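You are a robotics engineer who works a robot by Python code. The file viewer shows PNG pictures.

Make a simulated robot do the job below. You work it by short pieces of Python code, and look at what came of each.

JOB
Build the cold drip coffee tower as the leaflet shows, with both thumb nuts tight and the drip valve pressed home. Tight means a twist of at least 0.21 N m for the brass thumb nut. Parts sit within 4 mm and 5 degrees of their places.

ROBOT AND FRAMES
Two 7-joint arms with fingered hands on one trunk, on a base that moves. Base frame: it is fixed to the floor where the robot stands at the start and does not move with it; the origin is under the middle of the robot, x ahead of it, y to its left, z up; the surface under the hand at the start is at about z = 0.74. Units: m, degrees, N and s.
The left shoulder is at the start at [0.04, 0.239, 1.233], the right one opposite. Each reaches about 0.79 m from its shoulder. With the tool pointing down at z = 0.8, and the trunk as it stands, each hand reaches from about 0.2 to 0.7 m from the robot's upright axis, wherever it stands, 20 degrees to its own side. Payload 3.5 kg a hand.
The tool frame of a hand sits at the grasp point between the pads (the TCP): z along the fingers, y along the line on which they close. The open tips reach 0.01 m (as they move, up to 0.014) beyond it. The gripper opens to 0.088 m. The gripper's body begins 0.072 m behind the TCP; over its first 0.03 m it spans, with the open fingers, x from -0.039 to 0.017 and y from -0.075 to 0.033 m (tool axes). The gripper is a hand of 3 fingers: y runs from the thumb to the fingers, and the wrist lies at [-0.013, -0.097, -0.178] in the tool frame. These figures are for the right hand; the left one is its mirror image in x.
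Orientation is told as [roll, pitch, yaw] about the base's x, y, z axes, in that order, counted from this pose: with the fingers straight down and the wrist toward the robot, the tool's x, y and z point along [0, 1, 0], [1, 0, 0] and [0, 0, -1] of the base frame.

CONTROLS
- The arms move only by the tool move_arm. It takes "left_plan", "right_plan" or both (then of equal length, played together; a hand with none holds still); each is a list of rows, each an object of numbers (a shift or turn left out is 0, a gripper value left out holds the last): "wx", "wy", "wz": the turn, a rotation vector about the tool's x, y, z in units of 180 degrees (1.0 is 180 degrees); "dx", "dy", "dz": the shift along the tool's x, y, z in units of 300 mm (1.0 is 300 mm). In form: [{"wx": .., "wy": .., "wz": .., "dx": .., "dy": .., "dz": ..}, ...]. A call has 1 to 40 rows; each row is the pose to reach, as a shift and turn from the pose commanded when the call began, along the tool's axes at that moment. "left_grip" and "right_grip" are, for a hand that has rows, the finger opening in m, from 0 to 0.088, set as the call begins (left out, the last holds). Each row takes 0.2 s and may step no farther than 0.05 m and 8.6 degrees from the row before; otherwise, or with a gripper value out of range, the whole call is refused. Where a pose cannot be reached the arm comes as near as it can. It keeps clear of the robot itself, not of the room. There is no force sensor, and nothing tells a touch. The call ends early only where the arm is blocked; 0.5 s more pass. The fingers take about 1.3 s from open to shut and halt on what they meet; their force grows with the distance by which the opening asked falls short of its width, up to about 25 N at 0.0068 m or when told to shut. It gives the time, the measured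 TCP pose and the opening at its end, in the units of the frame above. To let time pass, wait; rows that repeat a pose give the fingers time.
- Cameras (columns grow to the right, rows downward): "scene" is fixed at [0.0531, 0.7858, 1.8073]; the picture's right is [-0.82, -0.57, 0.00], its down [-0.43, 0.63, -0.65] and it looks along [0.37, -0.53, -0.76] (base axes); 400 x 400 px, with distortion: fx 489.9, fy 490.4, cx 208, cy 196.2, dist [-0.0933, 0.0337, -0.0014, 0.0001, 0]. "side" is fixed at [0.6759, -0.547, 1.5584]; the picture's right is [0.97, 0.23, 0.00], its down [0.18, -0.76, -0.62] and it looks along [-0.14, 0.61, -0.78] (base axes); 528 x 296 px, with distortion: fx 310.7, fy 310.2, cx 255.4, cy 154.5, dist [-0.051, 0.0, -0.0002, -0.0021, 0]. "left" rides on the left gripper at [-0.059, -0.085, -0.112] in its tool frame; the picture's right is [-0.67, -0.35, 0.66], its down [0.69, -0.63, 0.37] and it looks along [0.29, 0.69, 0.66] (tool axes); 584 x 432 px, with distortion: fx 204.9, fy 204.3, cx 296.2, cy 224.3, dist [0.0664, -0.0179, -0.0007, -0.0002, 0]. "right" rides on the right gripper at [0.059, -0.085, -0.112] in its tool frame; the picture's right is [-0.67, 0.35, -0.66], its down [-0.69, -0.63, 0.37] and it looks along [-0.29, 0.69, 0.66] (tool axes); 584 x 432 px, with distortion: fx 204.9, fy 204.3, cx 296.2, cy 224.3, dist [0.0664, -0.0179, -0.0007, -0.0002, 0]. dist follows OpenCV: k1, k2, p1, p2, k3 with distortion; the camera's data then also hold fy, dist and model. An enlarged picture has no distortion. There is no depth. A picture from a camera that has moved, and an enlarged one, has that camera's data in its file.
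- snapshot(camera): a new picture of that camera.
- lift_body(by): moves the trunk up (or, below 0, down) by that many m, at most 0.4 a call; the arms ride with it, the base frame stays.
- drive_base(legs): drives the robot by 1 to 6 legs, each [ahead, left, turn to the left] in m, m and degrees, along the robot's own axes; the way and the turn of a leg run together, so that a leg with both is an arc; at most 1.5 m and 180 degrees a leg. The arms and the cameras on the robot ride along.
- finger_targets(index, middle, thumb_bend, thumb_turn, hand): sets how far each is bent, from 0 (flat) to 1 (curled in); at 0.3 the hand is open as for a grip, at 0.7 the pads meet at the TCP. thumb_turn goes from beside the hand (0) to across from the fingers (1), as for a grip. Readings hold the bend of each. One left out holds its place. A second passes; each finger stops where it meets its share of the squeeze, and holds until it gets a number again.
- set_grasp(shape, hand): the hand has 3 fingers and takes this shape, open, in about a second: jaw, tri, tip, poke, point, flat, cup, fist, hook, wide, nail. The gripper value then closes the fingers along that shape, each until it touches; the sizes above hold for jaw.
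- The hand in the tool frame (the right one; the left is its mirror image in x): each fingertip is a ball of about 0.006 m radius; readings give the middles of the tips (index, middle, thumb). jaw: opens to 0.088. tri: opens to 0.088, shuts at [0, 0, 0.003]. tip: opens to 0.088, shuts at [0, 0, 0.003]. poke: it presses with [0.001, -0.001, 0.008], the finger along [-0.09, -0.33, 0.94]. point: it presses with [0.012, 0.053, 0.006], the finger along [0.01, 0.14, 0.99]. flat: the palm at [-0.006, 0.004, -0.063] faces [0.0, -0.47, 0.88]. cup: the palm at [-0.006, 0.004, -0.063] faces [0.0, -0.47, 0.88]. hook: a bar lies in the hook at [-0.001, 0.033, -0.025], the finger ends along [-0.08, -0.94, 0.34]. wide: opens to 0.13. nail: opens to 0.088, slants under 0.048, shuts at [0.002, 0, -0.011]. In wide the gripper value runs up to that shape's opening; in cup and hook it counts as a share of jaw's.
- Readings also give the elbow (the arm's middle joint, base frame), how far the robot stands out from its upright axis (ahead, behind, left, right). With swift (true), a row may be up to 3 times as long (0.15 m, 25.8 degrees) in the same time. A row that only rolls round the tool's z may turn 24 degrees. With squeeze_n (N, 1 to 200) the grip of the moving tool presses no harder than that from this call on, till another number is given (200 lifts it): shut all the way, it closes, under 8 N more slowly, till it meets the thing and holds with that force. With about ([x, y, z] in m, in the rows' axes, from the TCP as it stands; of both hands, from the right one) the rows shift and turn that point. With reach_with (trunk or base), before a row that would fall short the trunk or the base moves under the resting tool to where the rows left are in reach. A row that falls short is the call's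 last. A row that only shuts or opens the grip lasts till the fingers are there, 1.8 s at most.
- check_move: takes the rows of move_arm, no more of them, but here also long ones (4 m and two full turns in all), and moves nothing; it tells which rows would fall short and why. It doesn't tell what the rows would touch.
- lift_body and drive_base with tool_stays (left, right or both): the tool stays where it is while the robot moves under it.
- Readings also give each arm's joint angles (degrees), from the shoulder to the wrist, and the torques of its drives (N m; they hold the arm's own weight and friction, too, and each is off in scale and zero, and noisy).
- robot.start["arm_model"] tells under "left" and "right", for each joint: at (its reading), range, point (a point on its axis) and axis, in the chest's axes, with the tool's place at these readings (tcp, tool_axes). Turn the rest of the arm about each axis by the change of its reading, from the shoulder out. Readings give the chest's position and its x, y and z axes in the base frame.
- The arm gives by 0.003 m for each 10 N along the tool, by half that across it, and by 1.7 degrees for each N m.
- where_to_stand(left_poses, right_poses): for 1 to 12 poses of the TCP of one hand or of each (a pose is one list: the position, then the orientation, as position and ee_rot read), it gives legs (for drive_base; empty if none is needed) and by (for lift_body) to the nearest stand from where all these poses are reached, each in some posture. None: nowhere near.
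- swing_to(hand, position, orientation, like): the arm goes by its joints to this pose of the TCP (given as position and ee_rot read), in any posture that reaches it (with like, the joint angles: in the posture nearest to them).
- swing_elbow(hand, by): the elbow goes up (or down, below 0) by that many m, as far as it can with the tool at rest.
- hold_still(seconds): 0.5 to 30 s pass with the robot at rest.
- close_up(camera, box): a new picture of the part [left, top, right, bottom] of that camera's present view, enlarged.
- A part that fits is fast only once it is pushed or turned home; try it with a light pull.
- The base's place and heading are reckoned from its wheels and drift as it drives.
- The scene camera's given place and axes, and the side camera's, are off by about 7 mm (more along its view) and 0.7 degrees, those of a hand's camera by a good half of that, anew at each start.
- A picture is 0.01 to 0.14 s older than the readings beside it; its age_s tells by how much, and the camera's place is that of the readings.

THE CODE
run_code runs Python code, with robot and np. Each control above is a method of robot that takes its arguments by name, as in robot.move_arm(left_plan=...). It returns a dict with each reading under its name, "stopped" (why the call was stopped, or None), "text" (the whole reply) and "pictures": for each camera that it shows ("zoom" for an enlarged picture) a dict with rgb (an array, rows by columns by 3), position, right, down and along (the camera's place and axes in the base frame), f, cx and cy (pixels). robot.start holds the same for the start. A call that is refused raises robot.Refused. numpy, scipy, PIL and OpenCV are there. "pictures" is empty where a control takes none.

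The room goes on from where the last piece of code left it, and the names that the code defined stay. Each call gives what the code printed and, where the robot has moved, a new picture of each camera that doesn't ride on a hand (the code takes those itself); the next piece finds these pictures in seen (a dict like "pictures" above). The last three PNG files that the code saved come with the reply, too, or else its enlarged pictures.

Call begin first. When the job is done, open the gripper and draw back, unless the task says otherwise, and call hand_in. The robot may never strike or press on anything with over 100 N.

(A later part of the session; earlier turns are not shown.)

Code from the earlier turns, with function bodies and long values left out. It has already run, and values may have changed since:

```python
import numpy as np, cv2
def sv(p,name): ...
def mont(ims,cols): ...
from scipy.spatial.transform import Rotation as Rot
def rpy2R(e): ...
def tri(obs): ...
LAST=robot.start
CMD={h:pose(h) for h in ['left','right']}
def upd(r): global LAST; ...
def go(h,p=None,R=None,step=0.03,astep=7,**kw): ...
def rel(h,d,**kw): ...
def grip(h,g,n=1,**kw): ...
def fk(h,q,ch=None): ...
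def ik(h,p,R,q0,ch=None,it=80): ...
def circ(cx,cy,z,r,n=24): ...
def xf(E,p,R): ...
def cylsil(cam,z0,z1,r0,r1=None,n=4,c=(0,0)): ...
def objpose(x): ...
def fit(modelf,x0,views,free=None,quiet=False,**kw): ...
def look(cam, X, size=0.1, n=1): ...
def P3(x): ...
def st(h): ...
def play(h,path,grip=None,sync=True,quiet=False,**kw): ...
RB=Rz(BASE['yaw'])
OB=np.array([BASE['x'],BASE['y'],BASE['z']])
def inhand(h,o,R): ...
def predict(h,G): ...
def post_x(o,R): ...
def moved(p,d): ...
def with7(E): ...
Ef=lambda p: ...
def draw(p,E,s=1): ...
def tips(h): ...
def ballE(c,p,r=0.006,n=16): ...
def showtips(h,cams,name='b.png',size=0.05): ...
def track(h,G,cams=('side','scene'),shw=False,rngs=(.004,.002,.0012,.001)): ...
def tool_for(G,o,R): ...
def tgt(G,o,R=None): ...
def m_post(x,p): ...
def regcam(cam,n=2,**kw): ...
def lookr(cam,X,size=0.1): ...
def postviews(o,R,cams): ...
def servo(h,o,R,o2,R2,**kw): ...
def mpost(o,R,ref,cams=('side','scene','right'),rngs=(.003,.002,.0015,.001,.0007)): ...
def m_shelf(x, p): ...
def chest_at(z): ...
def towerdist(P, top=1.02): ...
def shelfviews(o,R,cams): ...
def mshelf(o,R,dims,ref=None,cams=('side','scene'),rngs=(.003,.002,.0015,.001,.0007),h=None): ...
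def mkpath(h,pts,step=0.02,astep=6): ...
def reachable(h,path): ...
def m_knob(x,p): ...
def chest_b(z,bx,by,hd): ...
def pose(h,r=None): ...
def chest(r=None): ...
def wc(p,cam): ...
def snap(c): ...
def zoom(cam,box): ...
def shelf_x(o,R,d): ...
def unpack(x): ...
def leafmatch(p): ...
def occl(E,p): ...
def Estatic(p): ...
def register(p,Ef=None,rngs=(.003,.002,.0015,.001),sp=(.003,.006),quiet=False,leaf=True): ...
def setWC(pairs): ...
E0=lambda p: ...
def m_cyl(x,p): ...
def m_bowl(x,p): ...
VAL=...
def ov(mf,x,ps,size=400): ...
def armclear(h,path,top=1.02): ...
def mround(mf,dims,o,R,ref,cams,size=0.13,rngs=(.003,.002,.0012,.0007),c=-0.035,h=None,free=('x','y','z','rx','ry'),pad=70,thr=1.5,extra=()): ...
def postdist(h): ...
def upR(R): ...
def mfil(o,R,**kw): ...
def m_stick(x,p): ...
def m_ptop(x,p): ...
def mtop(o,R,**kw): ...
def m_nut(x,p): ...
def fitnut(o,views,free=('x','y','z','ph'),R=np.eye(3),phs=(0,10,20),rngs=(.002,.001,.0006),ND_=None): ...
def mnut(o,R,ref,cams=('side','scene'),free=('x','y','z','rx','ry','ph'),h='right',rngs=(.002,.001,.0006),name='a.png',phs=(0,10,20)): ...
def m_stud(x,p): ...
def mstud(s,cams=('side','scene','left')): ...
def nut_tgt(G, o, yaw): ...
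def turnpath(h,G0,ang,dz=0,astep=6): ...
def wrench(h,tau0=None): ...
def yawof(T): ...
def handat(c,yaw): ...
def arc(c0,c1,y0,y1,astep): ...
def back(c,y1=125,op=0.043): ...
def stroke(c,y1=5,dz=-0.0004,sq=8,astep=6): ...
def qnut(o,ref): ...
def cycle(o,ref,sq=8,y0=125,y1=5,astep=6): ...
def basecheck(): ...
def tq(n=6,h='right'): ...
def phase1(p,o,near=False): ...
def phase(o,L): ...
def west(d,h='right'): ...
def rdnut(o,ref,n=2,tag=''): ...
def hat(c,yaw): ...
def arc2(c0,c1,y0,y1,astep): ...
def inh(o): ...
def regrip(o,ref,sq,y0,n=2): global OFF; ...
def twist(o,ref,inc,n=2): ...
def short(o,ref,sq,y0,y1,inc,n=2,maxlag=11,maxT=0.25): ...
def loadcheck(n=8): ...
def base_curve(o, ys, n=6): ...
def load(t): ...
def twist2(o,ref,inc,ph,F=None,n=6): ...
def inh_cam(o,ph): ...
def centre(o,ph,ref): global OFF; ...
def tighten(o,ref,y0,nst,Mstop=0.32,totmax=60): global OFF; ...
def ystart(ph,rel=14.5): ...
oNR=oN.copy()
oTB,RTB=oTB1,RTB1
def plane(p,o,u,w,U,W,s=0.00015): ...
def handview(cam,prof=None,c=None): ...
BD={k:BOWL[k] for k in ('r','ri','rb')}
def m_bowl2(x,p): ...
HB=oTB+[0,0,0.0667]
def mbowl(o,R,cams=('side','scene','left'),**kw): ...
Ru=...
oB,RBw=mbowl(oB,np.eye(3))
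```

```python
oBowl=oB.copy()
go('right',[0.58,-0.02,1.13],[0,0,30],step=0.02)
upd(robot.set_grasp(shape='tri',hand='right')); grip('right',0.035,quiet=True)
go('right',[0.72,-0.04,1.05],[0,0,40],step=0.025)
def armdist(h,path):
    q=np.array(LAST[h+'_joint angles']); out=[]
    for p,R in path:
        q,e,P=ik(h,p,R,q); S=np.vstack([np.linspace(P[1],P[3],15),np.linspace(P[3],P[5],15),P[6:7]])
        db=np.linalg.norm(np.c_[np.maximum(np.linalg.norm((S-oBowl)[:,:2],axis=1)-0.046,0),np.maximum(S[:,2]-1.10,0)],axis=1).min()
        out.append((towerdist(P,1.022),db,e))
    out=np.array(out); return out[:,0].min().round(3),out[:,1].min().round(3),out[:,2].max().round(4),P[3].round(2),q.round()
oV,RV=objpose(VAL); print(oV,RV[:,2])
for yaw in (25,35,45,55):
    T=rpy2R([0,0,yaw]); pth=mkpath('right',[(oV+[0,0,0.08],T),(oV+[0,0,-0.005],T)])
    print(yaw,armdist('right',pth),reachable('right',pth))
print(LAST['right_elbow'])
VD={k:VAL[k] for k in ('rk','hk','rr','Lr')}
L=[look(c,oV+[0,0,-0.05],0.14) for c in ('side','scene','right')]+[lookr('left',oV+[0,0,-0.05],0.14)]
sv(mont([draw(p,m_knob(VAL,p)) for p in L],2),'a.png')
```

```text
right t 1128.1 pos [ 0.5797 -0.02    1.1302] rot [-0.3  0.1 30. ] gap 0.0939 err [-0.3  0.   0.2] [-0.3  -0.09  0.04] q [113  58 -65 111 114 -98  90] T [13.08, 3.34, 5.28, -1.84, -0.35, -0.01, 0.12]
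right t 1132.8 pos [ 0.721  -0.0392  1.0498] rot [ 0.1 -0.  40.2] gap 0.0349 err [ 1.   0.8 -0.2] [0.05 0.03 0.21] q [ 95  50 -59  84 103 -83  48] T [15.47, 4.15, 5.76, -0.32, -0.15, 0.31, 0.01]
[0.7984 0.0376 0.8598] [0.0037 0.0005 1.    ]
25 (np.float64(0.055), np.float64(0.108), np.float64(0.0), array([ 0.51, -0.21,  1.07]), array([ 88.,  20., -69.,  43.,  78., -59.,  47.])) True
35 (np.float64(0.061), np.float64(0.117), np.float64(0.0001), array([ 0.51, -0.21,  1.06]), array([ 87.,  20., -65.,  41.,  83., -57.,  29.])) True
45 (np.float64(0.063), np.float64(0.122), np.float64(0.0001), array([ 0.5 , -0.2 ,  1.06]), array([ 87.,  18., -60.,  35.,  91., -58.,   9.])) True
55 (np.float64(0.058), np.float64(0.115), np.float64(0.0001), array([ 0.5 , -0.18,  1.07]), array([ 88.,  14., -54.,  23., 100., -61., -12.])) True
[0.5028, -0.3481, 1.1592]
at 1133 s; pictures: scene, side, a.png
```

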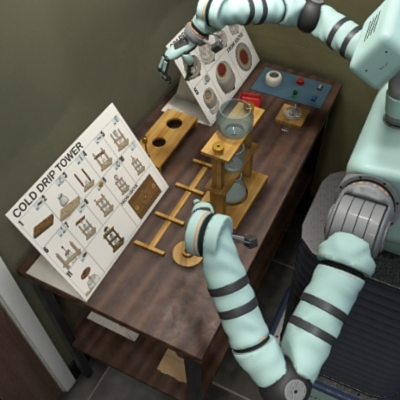

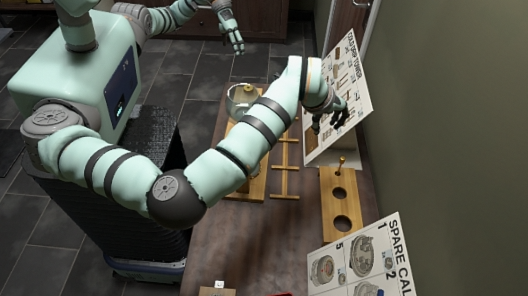

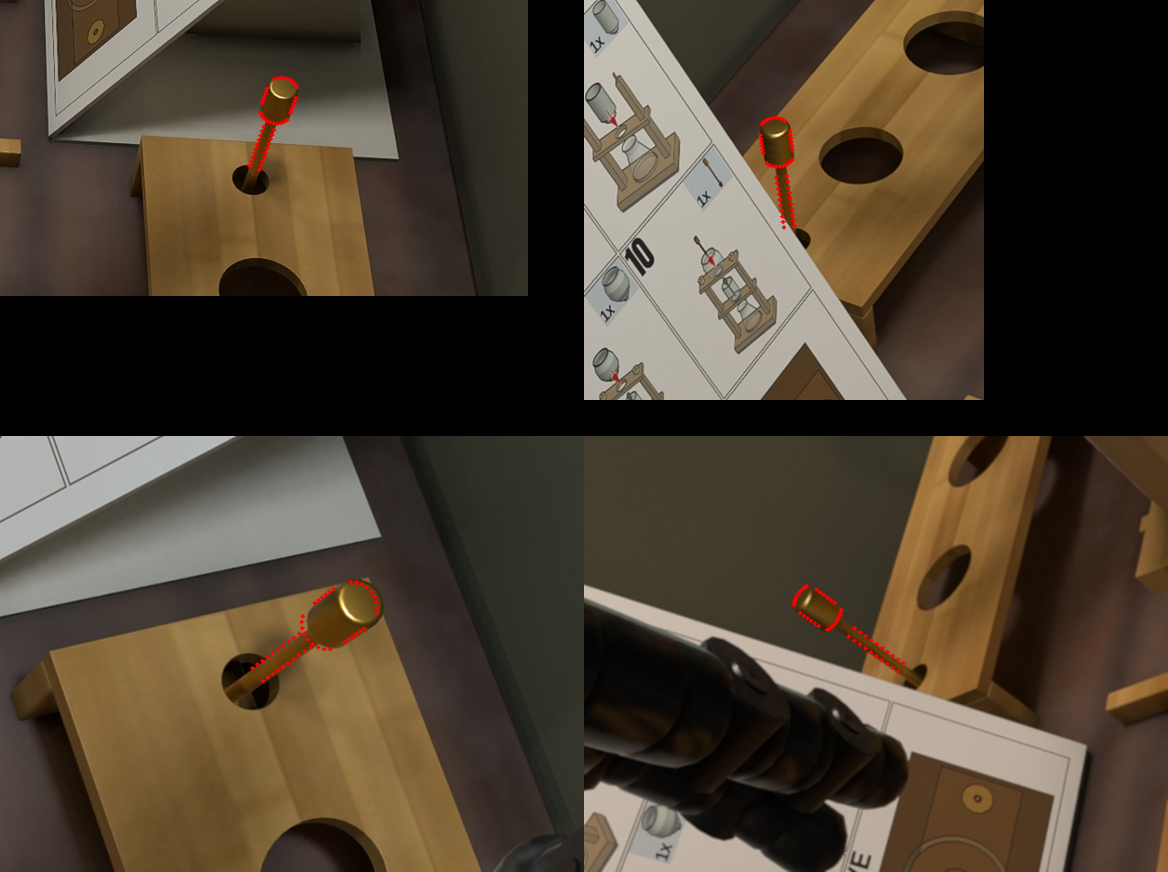

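```python
def towerd2(S):
    Lc=(S-OB)@RB; d=np.maximum(np.abs(Lc-[0,0,0.12])-[0.037,0.105,0.12],0); d1=np.linalg.norm(d,axis=1)
    d2=np.linalg.norm(S-(oNR-[0,0,0.007]),axis=1)-0.016
    d3=np.linalg.norm(S-(oBowl-[0,0,0.035]),axis=1)-0.052
    return min(d1.min(),d2.min(),d3.min())
def nowclear(h='right'):
    x,X,P,A=fk(h,LAST[h+'_joint angles']); d=towerd2(np.vstack([np.linspace(P[1],P[3],20),np.linspace(P[3],P[5],30)]))
    print('arm axis to tower %.3f elbow'%d,P[3].round(3),'wrist',P[5].round(3)); return d
nowclear()
for yaw in (15,25,35,45):
    T=rpy2R([0,0,yaw]); q=np.array(LAST['right_joint angles'])
    for p_,R_ in mkpath('right',[(oV+[0,0,0.08],T),(oV+[0,0,-0.005],T)]): q,e,P=ik('right',p_,R_,q)
    S,E,W=P[1],P[3],P[5]; a=(W-S)/np.linalg.norm(W-S); out=[]
    for ang in range(-60,61,20):
        E2=S+Rot.from_rotvec(a*np.radians(ang)).apply(E-S)
        out.append((ang,round(towerd2(np.vstack([np.linspace(S,E2,20),np.linspace(E2,W,30)])),3),round(E2[2],2)))
    print(yaw,S.round(2),W.round(3),[(a,float(b),float(c)) for a,b,c in out])
```

```text
arm axis to tower 0.214 elbow [ 0.503 -0.346  1.159] wrist [ 0.653 -0.112  1.231]
15 [ 0.21 -0.26  1.13] [0.708 0.    1.033] [(-60, 0.084, 1.14), (-40, 0.084, 1.13), (-20, 0.074, 1.1), (0, 0.061, 1.07), (20, 0.046, 1.04), (40, 0.029, 1.02), (60, 0.013, 1.01)]
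25 [ 0.21 -0.26  1.12] [ 0.716 -0.015  1.033] [(-60, 0.093, 1.14), (-40, 0.086, 1.12), (-20, 0.077, 1.1), (0, 0.065, 1.07), (20, 0.051, 1.04), (40, 0.036, 1.02), (60, 0.019, 1.0)]
35 [ 0.21 -0.26  1.12] [ 0.726 -0.028  1.033] [(-60, 0.094, 1.13), (-40, 0.088, 1.11), (-20, 0.08, 1.09), (0, 0.069, 1.06), (20, 0.057, 1.04), (40, 0.042, 1.02), (60, 0.027, 1.01)]
45 [ 0.21 -0.26  1.12] [ 0.739 -0.04   1.033] [(-60, 0.092, 1.12), (-40, 0.088, 1.1), (-20, 0.081, 1.08), (0, 0.071, 1.06), (20, 0.06, 1.04), (40, 0.048, 1.03), (60, 0.034, 1.02)]
at 1133 s; pictures: none, as the robot has not moved
```

```python
T=rpy2R([0,0,30])
oV,RV=mround(m_knob,VD,oV,np.eye(3),P3(VAL),('side','scene','left'),size=0.1,rngs=(.002,.001,.0006),pad=40)
go('right',[0.775,0.0,0.99],T,step=0.02); nowclear()
go('right',oV+[0,0,0.08],T,step=0.015); nowclear()
r=upd(robot.swing_elbow(hand='right',by=0.06)); print(r['stopped']); st('right'); nowclear()
```

```text
off mm [ 0.3  0.1 -0.8] axis [ 0.004 -0.006  1.   ] tilt 0.43 score 0.72
right t 1134.3 pos [0.7744 0.0001 0.9919] rot [ 0.   0.  29.8] gap 0.0349 err [-0.6  0.1  1.9] [ 0.    0.04 -0.18] q [ 95  37 -63  66  91 -77  52] T [16.5, 4.92, 5.16, 0.75, -0.15, 0.22, 0.1]
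arm axis to tower 0.169 elbow [ 0.517 -0.281  1.133] wrist [ 0.695 -0.059  1.171]
right t 1135.9 pos [0.7986 0.0395 0.938 ] rot [ 0.   0.  29.8] gap 0.0349 err [-0.   1.8 -1. ] [-0.01  0.02 -0.17] q [ 94  24 -64  48  86 -69  43] T [17.51, 4.54, 4.45, 0.96, -0.18, 0.33, 0.05]
arm axis to tower 0.120 elbow [ 0.514 -0.221  1.107] wrist [ 0.719 -0.02   1.118]
None
right t 1137.0 pos [0.7999 0.0389 0.9365] rot [-0.   0.  30.3] gap 0.0351 err [ 1.3 -0.3 -1.7] [-0.04 -0.03  0.41] q [107  27 -97  49 110 -52  40] T [17.66, 5.36, 4.41, -1.81, -0.12, 0.2, 0.15]
arm axis to tower 0.137 elbow [ 0.513 -0.213  1.161] wrist [ 0.72  -0.019  1.118]
at 1137 s; pictures: scene, side, a.png
```

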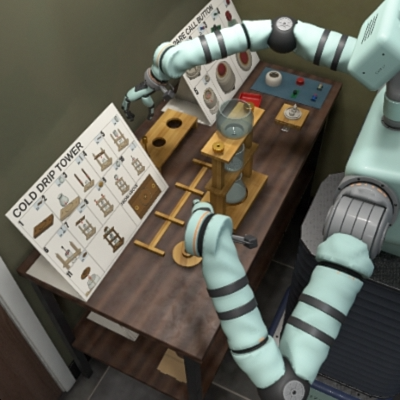

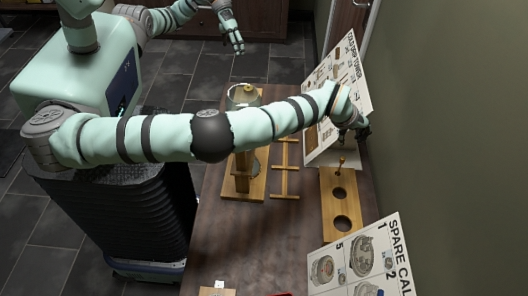

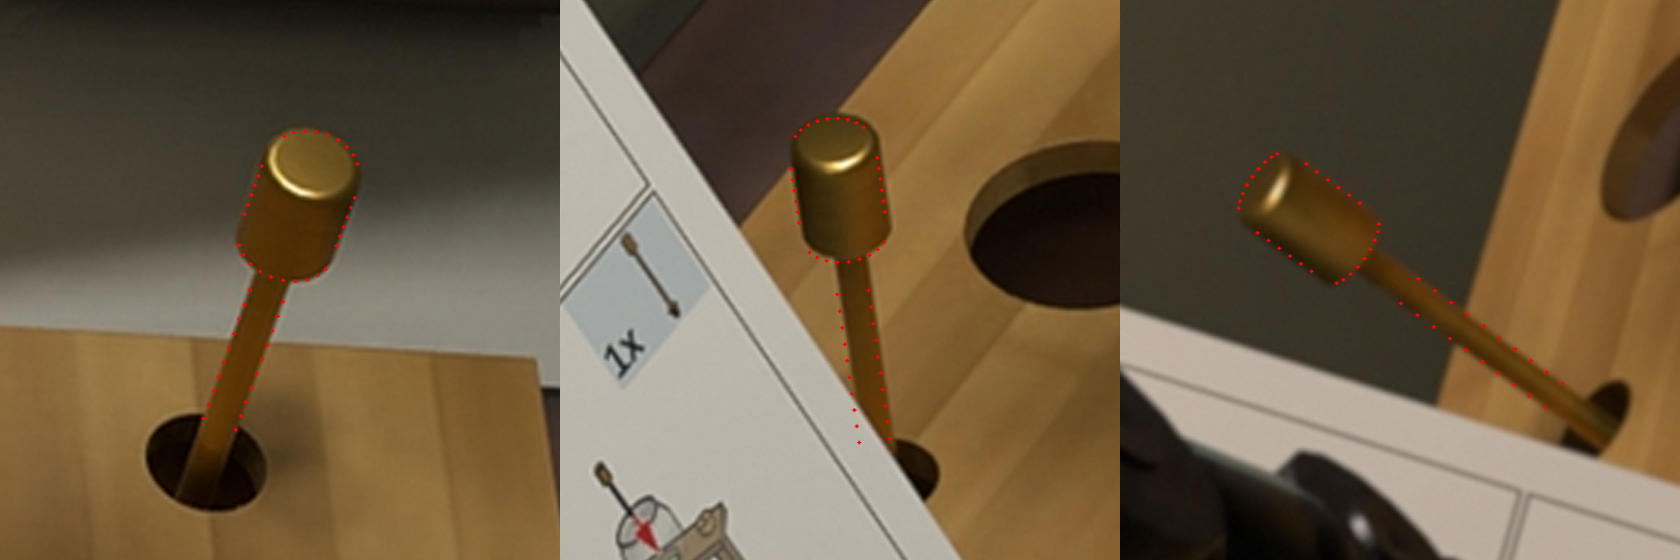

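```python
go('right',oV+[0,0,0.04],T,step=0.012); d=nowclear()
if d>0.09:
    go('right',oV+[0,0,0.014],T,step=0.01); d=nowclear()
    print(((tips('right')-oV)@T*1000).round(1).tolist())
    showtips('right',('side','scene','left'))
```

```text
right t 1138.6 pos [0.7991 0.0381 0.8984] rot [ 0.   0.2 30.3] gap 0.0351 err [ 0.5  0.4 -0.6] [-0.08  0.15  0.32] q [104  26 -99  49 107 -47  40] T [17.54, 4.92, 4.22, -2.22, -0.12, 0.19, 0.12]
arm axis to tower 0.120 elbow [ 0.514 -0.211  1.143] wrist [ 0.719 -0.02   1.08 ]
right t 1139.7 pos [0.7993 0.0372 0.8729] rot [-0.  -0.3 29.9] gap 0.0351 err [ 0.6 -0.5 -0.2] [ 0.13 -0.25 -0.06] q [ 102   25 -100   48  104  -44   41] T [18.59, 4.5, 4.08, -2.04, 0.0, 0.17, 0.04]
arm axis to tower 0.102 elbow [ 0.514 -0.21   1.129] wrist [ 0.717 -0.021  1.053]
[[6.2, 23.3, -9.9], [-8.9, 23.7, -10.4], [-0.4, -23.3, -10.6]]
at 1140 s; pictures: scene, side, b.png
```

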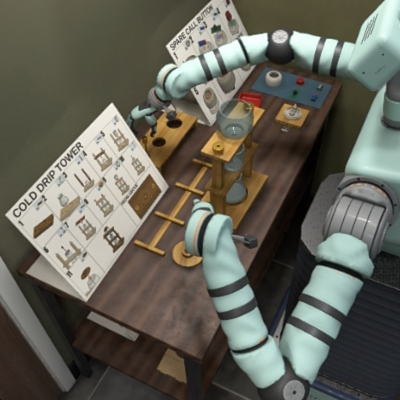

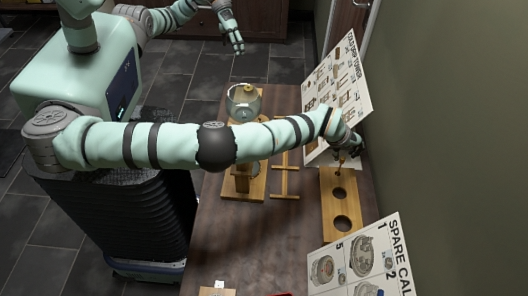

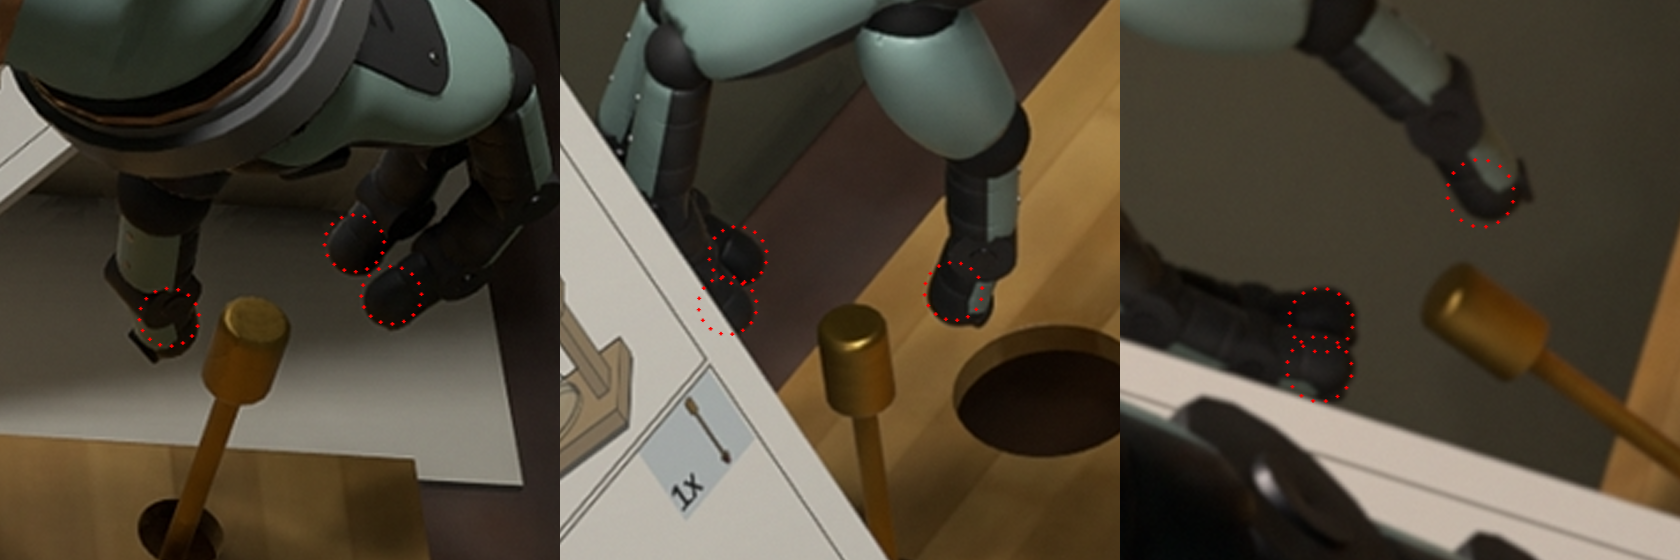

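```python
oV0=oV.copy()
go('right',oV+T@[0.0007,0,0]+[0,0,-0.005],T,step=0.006,sync=False); nowclear()
print(((tips('right')-oV)@T*1000).round(1).tolist())
grip('right',0.0,squeeze_n=6)
oV,RV=mround(m_knob,VD,oV,RV,oV0,('side','scene','left'),size=0.1,rngs=(.002,.001,.0006),pad=40,h='right')
rel('right',[0,0,0.008],step=0.004,sync=False)
oV,RV=mround(m_knob,VD,oV+[0,0,0.007],RV,oV0,('side','scene','left'),size=0.1,rngs=(.002,.001,.0006),pad=40,h='right')
```

```text
right t 1140.8 pos [0.7982 0.0373 0.8548] rot [-0.  -0.3 29.8] gap 0.0351 err [-0.1 -1.   0.8] [ 0.14 -0.32 -0.21] q [ 100   24 -100   47  102  -43   41] T [18.35, 5.0, 3.77, -1.75, -0.12, 0.26, 0.13]
arm axis to tower 0.089 elbow [ 0.514 -0.208  1.117] wrist [ 0.717 -0.022  1.034]
[[6.8, 22.5, 8.1], [-8.3, 22.8, 7.7], [0.3, -24.2, 7.5]]
right t 1142.3 pos [0.7981 0.0374 0.855 ] rot [-0.  -0.3 29.8] gap 0.0062 err [-0.2 -0.9  1. ] [ 0.13 -0.31 -0.21] q [ 100   24 -100   47  103  -43   41] T [18.51, 5.08, 3.95, -1.8, -0.08, 0.27, 0.17]
off mm [-0.2 -1.7  0.4] axis [ 0.002 -0.026  1.   ] tilt 1.47 score 0.56
  tips [[9.9, 7.2, 8.9], [-6.0, 9.7, 7.9], [1.8, -12.5, 8.0]]
right t 1143.1 pos [0.7982 0.0388 0.8623] rot [-0.  -0.3 29.9] gap 0.0067 err [-0.   0.5  0.2] [ 0.13 -0.22 -0.1 ] q [ 101   24 -100   47  103  -44   41] T [17.73, 5.13, 4.04, -1.97, -0.11, 0.29, 0.12]
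off mm [ 1.5 -0.3  9.1] axis [ 0.003 -0.003  1.   ] tilt 0.27 score 0.61
  tips [[10.6, 5.8, 10.3], [-6.8, 7.9, 9.0], [2.1, -12.6, 8.9]]
at 1143 s; pictures: scene, side, a.png
```

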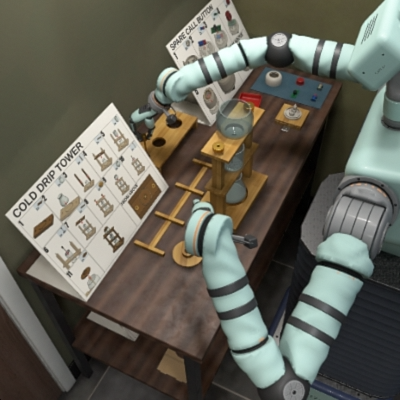

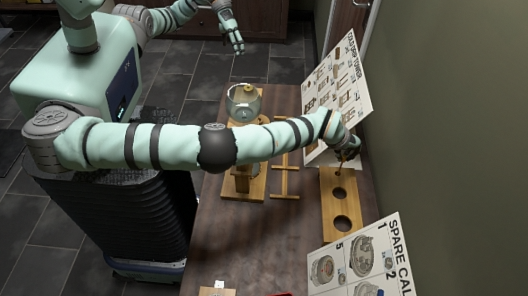

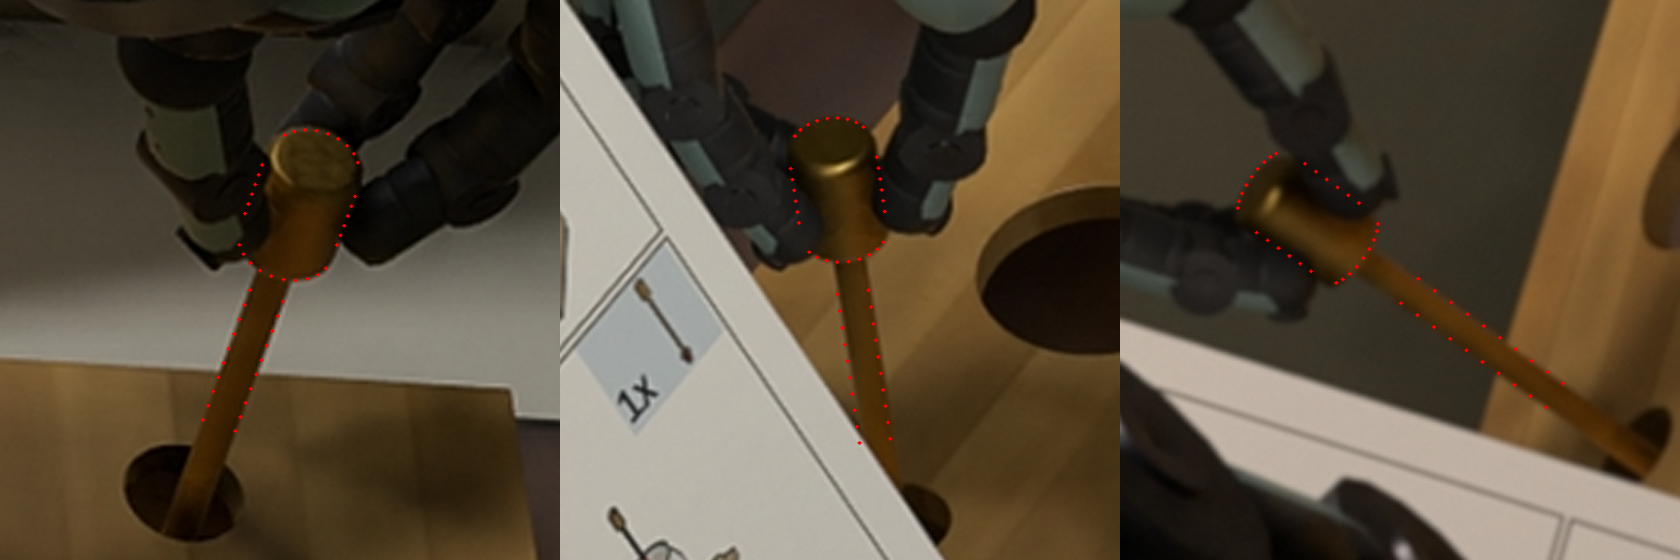

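```python
rel('right',[-0.0012,0.0003,0.014],step=0.005,sync=False)
oV,RV=mround(m_knob,VD,oV+[-0.001,0,0.014],RV,oV0,('side','scene','left'),size=0.1,rngs=(.002,.001,.0006),pad=40,h='right')
G=inhand('right',oV,RV)
e=(oV-0.10*RV[:,2]-oV0)[:2]; print('low end off',(e*1000).round(1))
rel('right',[-0.6*e[0],-0.6*e[1],0.03],step=0.005,sync=False)
rel('right',[0,-0.003,0.025],step=0.008,sync=False); nowclear()
oV,RV=predict('right',G)
oV,RV=mround(m_knob,VD,oV,RV,oV0,('side','scene','left'),size=0.14,c=-0.06,rngs=(.002,.001,.0006),pad=100,h='right')
```

```text
right t 1144.2 pos [0.7968 0.0376 0.8759] rot [ 0.   0.3 30.3] gap 0.0066 err [-0.3 -1.1 -0.1] [-0.17  0.3   0.28] q [102  25 -99  48 104 -46  40] T [19.61, 5.5, 4.74, -1.49, -0.17, 0.52, 0.16]
off mm [ 0.6 -0.5 21.7] axis [0.012 0.018 1.   ] tilt 1.26 score 0.72
  tips [[10.1, 4.9, 9.3], [-7.3, 7.0, 8.0], [1.6, -13.5, 7.9]]
low end off [-0.6 -2.4]
right t 1145.8 pos [0.7972 0.0392 0.9059] rot [-0.1  0.2 30.2] gap 0.0 err [-0.3 -0.9 -0.1] [-0.17  0.15  0.23] q [ 105   26 -100   49  108  -48   40] T [17.99, 5.01, 4.1, -2.34, -0.07, 0.17, 0.07]
right t 1147.0 pos [0.7983 0.0367 0.9324] rot [-0.   0.2 30.3] gap 0.0 err [ 0.8 -0.3  1.4] [-0.11  0.15  0.28] q [107  28 -98  50 110 -51  40] T [17.67, 4.96, 3.99, -2.46, -0.05, 0.22, 0.09]
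arm axis to tower 0.138 elbow [ 0.514 -0.218  1.161] wrist [ 0.72  -0.023  1.113]
off mm [ 1.7 -1.3 78.3] axis [ 0.114 -0.076  0.991] tilt 7.88 score 0.09
  tips [[9.6, 0.0, 7.9], [-6.1, 0.0, 8.5], [1.6, -6.3, 6.9]]
at 1147 s; pictures: scene, side, a.png
```

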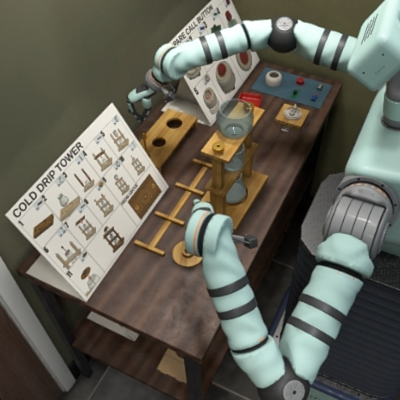

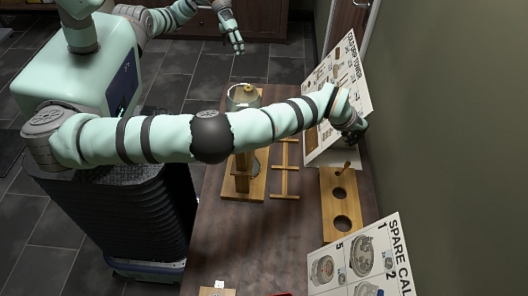

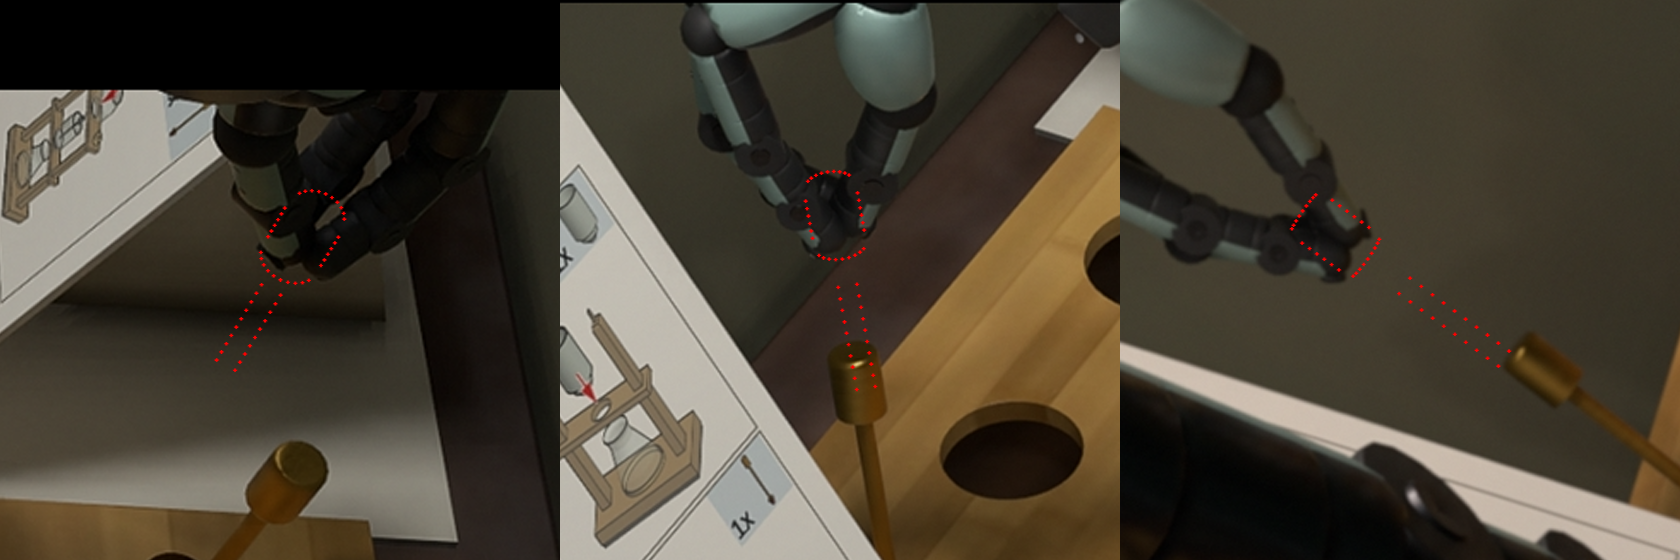

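```python
grip('right',0.035,quiet=True)
L=[lookr(c,oV0+[0.005,0,-0.06],0.15) for c in ('side','scene','left')]+[look('right',oV0+[0.005,0,-0.05],0.13)]
sv(mont([np.clip(p['rgb']*1.5,0,255).astype(np.uint8) for p in L],2),'a.png')
```

```text
at 1148 s; pictures: scene, side, a.png
```

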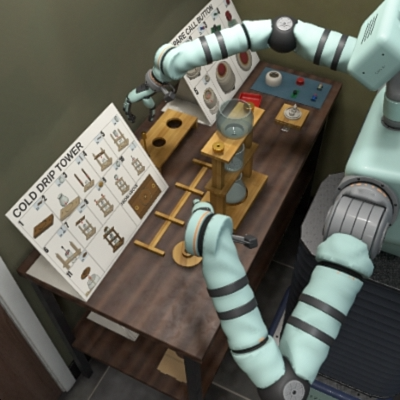

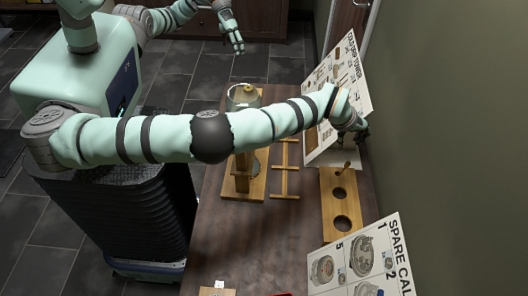

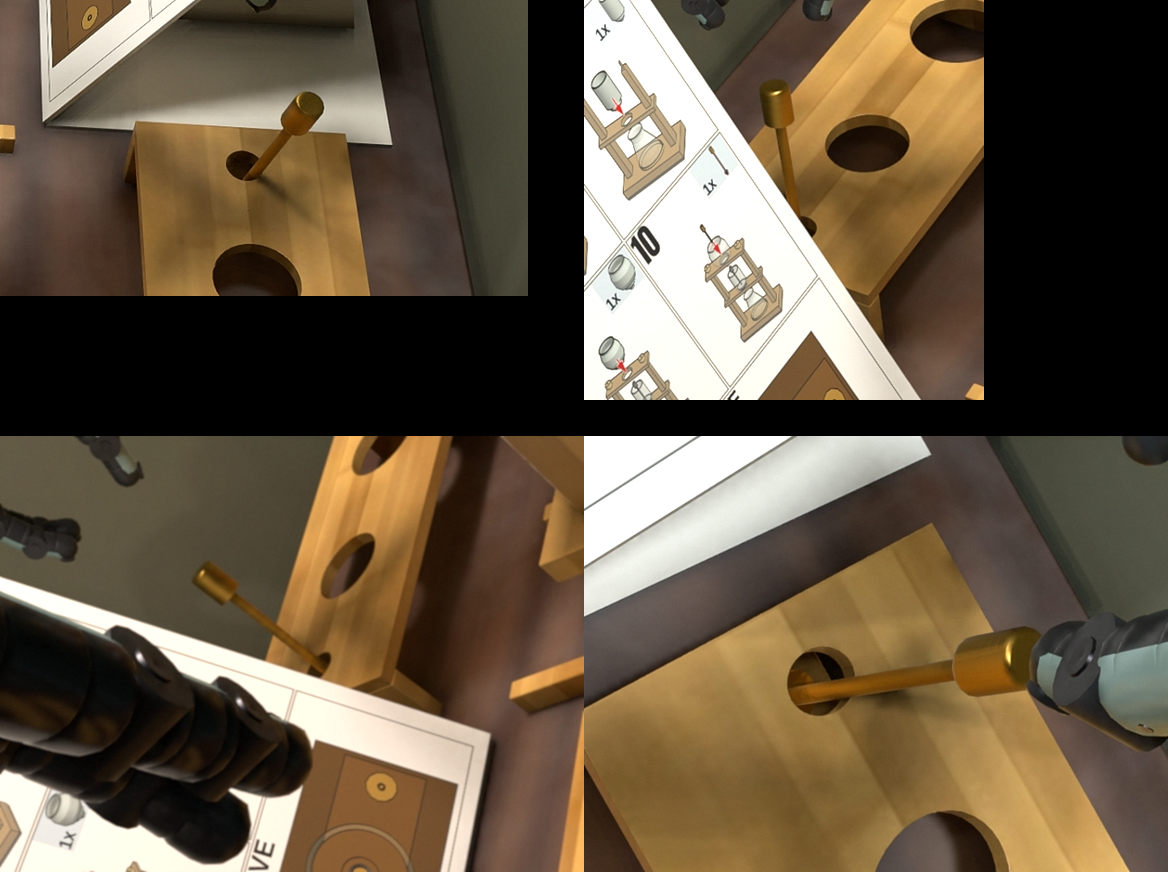

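```python
X,res=tri([(L[0],(309,103)),(L[1],(773-584,87)),(L[2],(203,574-436))]); print(X,res)
X2,res=tri([(L[0],(250,176)),(L[2],(323,664-436)),(L[3],(800-584,692-436))]); print(X2,res)
a=(X-X2)/np.linalg.norm(X-X2); R0=Rot.from_rotvec(np.cross([0,0,1.],a)/np.linalg.norm(np.cross([0,0,1.],a))*np.arccos(a[2])).as_matrix()
oV,RV=mround(m_knob,VD,X,R0,oV0,('side','scene','left'),size=0.1,rngs=(.004,.002,.001,.0006),pad=40)
print(oV,RV[:,2])
def m_hole(x,p): return with7(circ(x['x'],x['y'],x['z'],x['r'],30))
Lh=[lookr(c,[oV0[0],oV0[1],0.78],0.05) for c in ('side','left')]+[look('right',[oV0[0],oV0[1],0.775],0.04)]
xh=fit(m_hole,dict(x=oV0[0],y=oV0[1],z=0.7812,r=0.0095),Lh[:1],free=['x','y','r'],rngs=(.003,.002,.001,.0006))
sv(mont([draw(p,m_hole(xh,p)) for p in Lh[:2]]+[np.clip(Lh[2]['rgb']*2.5,0,255).astype(np.uint8)],3),'b.png')
print('rod at rack top',oV+RV[:,2]*(0.7812-oV[2])/RV[2,2],'tip',oV-0.1216*RV[:,2])
```

```text
[0.8147 0.0237 0.8569] [0.4, 1.2, 1.2]
[0.7989 0.0348 0.7774] [3.5, 1.5, 4.3]
off mm [ 16.2 -14.8   0.2] axis [ 0.146 -0.123  0.982] tilt 11.01 score 0.61
[0.8148 0.0229 0.8592] [ 0.1458 -0.1233  0.9816]
{'x': 0.7983, 'y': 0.0378, 'r': 0.0095}
  n,res [(27, 0.04)]
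rod at rack top [0.8032 0.0327 0.7812] tip [0.7971 0.0379 0.7399]
at 1148 s; pictures: a.png, b.png
```

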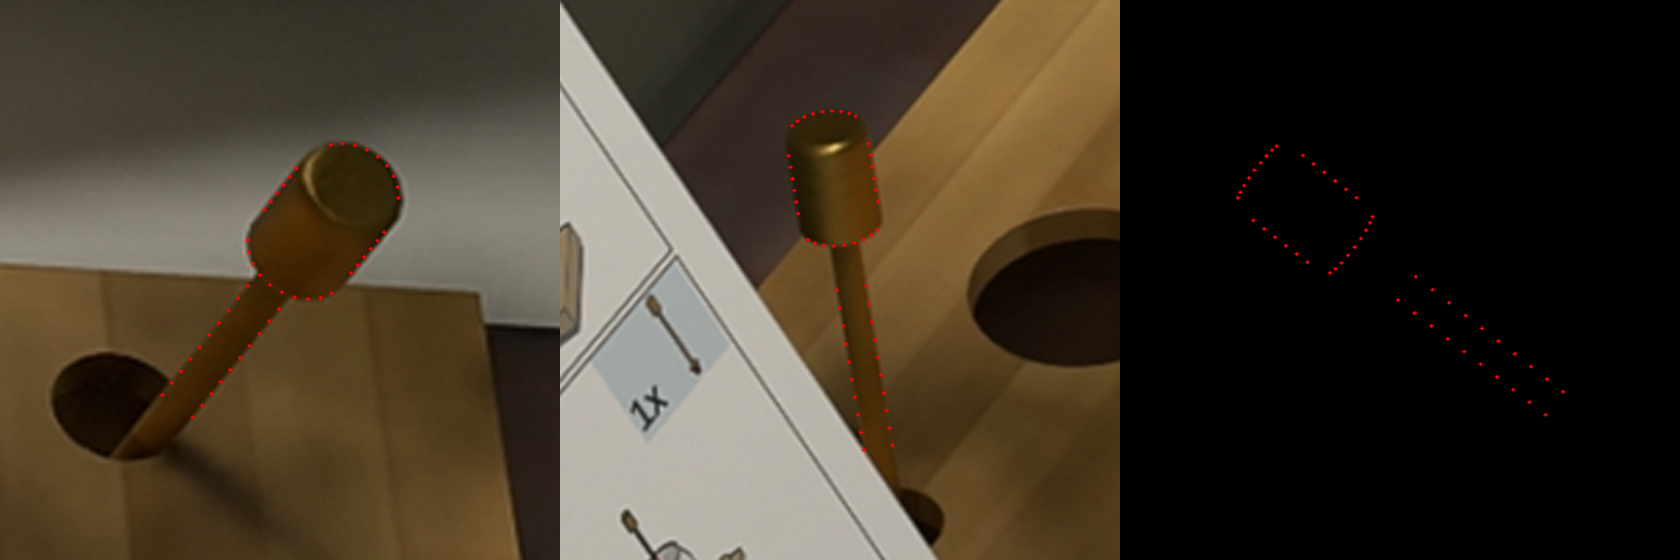

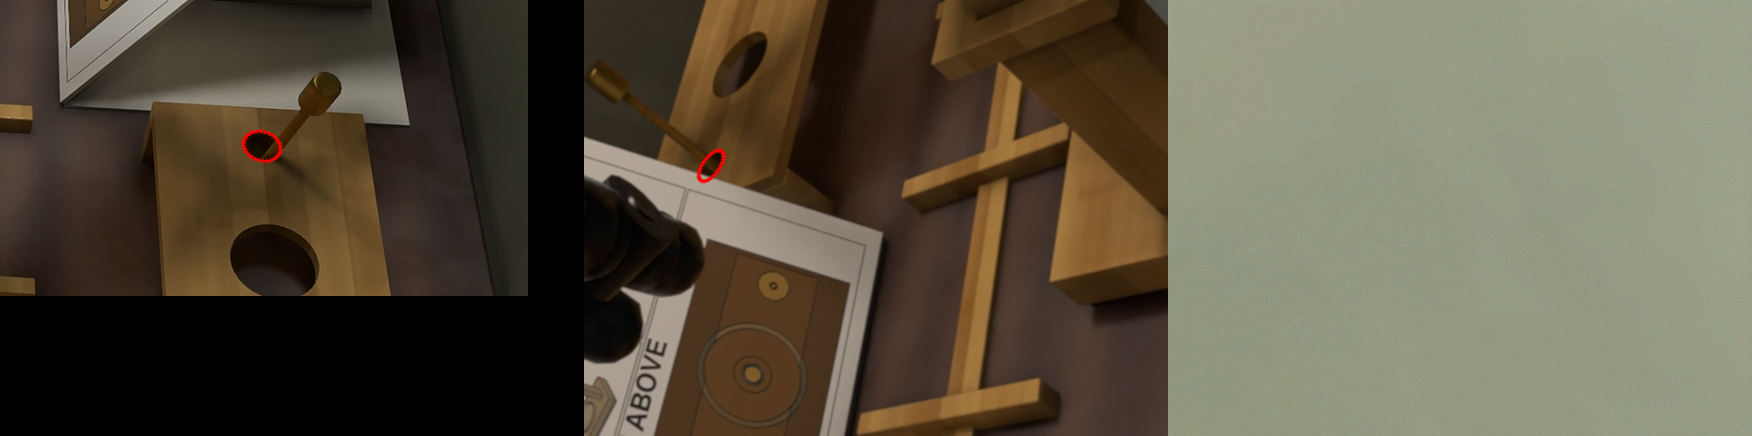

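```python
import types
def used(f,seen=None):
    s=set(f.__code__.co_names)
    for c in f.__code__.co_consts:
        if isinstance(c,types.CodeType): s|=set(c.co_names)
    return s
gl=globals(); names={}
for k,f in list(gl.items()):
    if isinstance(f,types.FunctionType) and f.__globals__ is gl:
        for n in used(f):
            if n in gl and not callable(gl[n]) and not isinstance(gl[n],types.ModuleType): names.setdefault(n,[]).append(k)
for n,v in sorted(names.items()): print(n,v[:5])
```

```text
AM ['fk', 'ik']
BASE ['E0', 'basecheck']
BC ['load']
BD ['mbowl']
C3 ['qnut', 'rdnut']
CAL ['fix']
CMD ['st', 'play', 'go', 'via', 'rel']
DZC ['cycle']
F ['model']
FD ['mfil']
FULL ['look']
G0 ['handat', 'back', 'cycle']
GT ['hat', 'regrip', 'twist', 'base_curve', 'twist2']
HB ['mbowl']
HC ['look', 'tcp_from']
Hd ['model']
LAST ['pose', 'upd', 'st', 'chest', 'tips']
LEAF ['leafmatch']
MEAS ['play', 'meas', 'body', 'inhand', 'predict']
MID ['Ef']
ND ['fitnut']
O ['model']
O2 ['model']
OB ['mort', 'towerdist', 'mshelf', 'occl', 'basecheck']
OBS ['resid']
OC2 ['mtop']
OCC ['occl']
OFF ['regrip', 'base_curve', 'tighten', 'centre']
PC ['model']
PD ['fitpost', 'fitq', 'post_x']
R0 ['rpy2R', 'R2rpy']
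RA ['Ef']
RB ['mort', 'tgt', 'mpost', 'towerdist', 'mshelf']
RBp ['Ef']
RC ['model']
RC2 ['mtop']
REG ['regcam', 'lookr']
STATIC ['Estatic']
T ['R2rpy', 'camR', 'row', 'interp', 'st']
TD ['mtop']
TOP ['E0']
U ['model']
V ['model']
VIEWS ['view', 'regcam']
WC ['pose', 'chest', 'wc', 'setWC']
Wd ['model']
cE ['cycle']
cS ['cycle']
c_ ['seg', 'circ', 'xf', '_edgefind0', 'm_post']
ci ['model', 'resid']
fj ['resid']
full ['ortho', 'circ', 'phase1']
oA ['Ef']
oB ['Ef']
oBowl ['armdist', 'towerd2']
oCy ['mfil']
oL ['postdist']
oNR ['towerd2']
oR ['postdist']
oTB ['mbowl']
ref ['model']
res ['model']
robot ['zoom', 'play', 'chk', 'snap', 'body']
sift ['leafmatch']
vi ['resid']
x ['_fit0', 'register']
at 1148 s; pictures: none, as the robot has not moved
```

```python
R0=np.array([[0,1,0],[1,0,0],[0,0,-1.]])
st('right'); st('left')
oV,RV=mround(m_knob,VD,oV,RV,oV0,('side','scene','left'),size=0.1,rngs=(.002,.001,.0006),pad=40)
print(oV,RV[:,2]); HV=np.array([xh['x'],xh['y'],0.7812])
print('rod at rack top',((oV+RV[:,2]*(0.7812-oV[2])/RV[2,2]-HV)*1000).round(1),'tip',((oV-0.1216*RV[:,2]-HV)*1000).round(1))
p1=look('right',HV+[0,0,-0.005],0.04); p2=look('scene',[0.745,0.115,0.845],0.03)
sv(mont([np.clip(p1['rgb']*2.5,0,255).astype(np.uint8),p2['rgb']],2),'b.png')
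```

```text
right t 1148.2 pos [0.7984 0.0367 0.9323] rot [-0.   0.2 30.3] gap 0.033 err [ 0.9 -0.4  1.3] [-0.11  0.15  0.27] q [107  28 -98  50 110 -51  40] T [17.71, 4.87, 4.01, -2.26, -0.11, 0.31, 0.06]
left t 1148.2 pos [0.4011 0.3    0.9986] rot [ -0.1  -9.8 -44.9] gap 0.0834 err [ 1.   1.4 -1.5] [-0.08  0.06 -0.06] q [   6   63   35  136  132 -101   19] T [4.23, 8.14, 5.25, 0.04, 0.13, 0.54, -0.02]
off mm [ 16.1 -14.7   0.1] axis [ 0.145 -0.122  0.982] tilt 10.93 score 0.66
[0.8147 0.023  0.8591] [ 0.1452 -0.1219  0.9819]
rod at rack top [ 4.9 -5.1  0. ] tip [ -1.2   0.  -41.5]
at 1148 s; pictures: a.png, b.png
```

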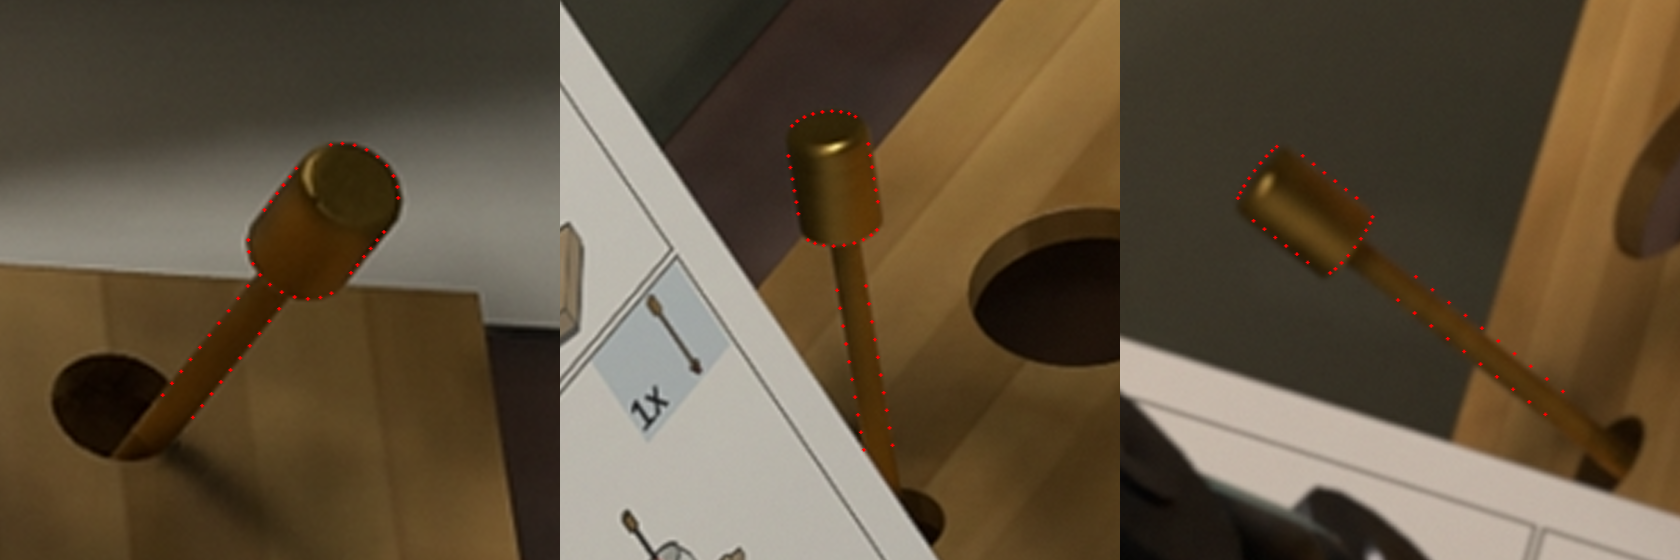

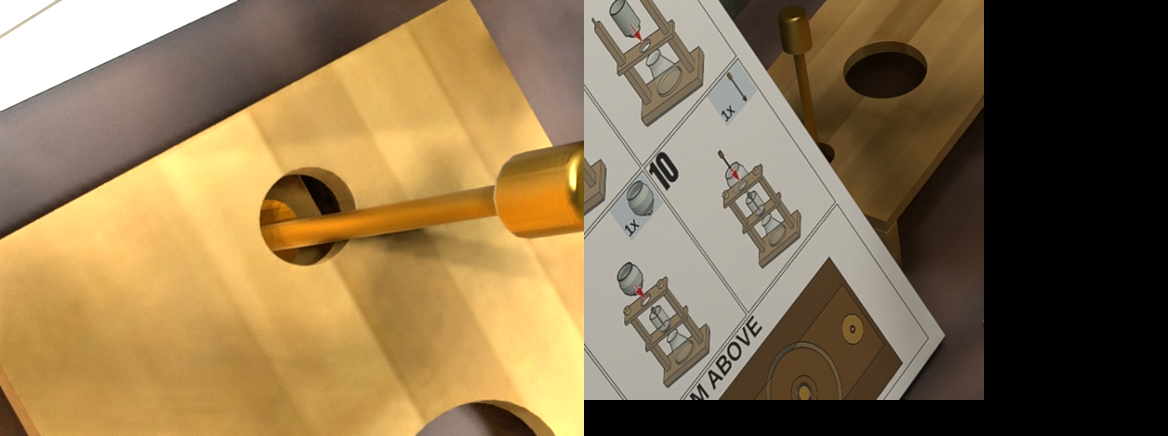

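```python
T=rpy2R([0,0,30]); ax=RV[:,2]; cr=np.cross([0,0,1.],ax); D=Rot.from_rotvec(cr/np.linalg.norm(cr)*np.arccos(ax[2])).as_matrix(); Tt=D@T
pg=oV+Tt@[0.0003,0,0.0075]
path=mkpath('right',[(pg+0.05*ax,Tt),(pg+0.022*ax,Tt)],step=0.012,astep=4)
ok=reachable('right',path+[(pg,Tt)]); print(armdist('right',path+[(pg,Tt)]))
if ok:
    play('right',path); nowclear()
    print(((tips('right')-oV)@Tt*1000).round(1).tolist())
    go('right',pg,Tt,step=0.006,sync=False); nowclear()
    print(((tips('right')-oV)@Tt*1000).round(1).tolist())
    showtips('right',('side','scene','left'))
```

```text
(np.float64(0.061), np.float64(0.112), np.float64(0.0002), array([ 0.5 , -0.17,  1.08]), array([ 94.,  14., -84.,  16., 125., -55.,  11.]))
right t 1150.1 pos [0.8173 0.0224 0.8728] rot [10.3  3.5 30.6] gap 0.0333 err [ 0.6  0.9 -0.6] [ 0.09 -0.15  0.26] q [ 96  16 -84  18 126 -56  12] T [17.48, 4.98, 2.21, -0.84, 0.04, 0.34, 0.09]
arm axis to tower 0.092 elbow [ 0.505 -0.176  1.093] wrist [ 0.766 -0.061  1.056]
[[8.4, 24.2, -9.5], [-6.5, 23.8, -9.4], [1.4, -23.8, -10.8]]
right t 1151.5 pos [0.8144 0.0231 0.852 ] rot [10.3  3.6 30.1] gap 0.0333 err [ 0.9 -1.1  0.2] [ 0.09 -0.05 -0.26] q [ 94  15 -84  19 124 -54  12] T [18.32, 5.14, 2.18, -0.52, 0.1, 0.36, 0.14]
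arm axis to tower 0.079 elbow [ 0.503 -0.175  1.082] wrist [ 0.762 -0.059  1.034]
[[6.6, 23.5, 11.4], [-8.3, 22.9, 11.5], [-0.0, -24.6, 10.1]]
at 1151 s; pictures: scene, side, b.png
```

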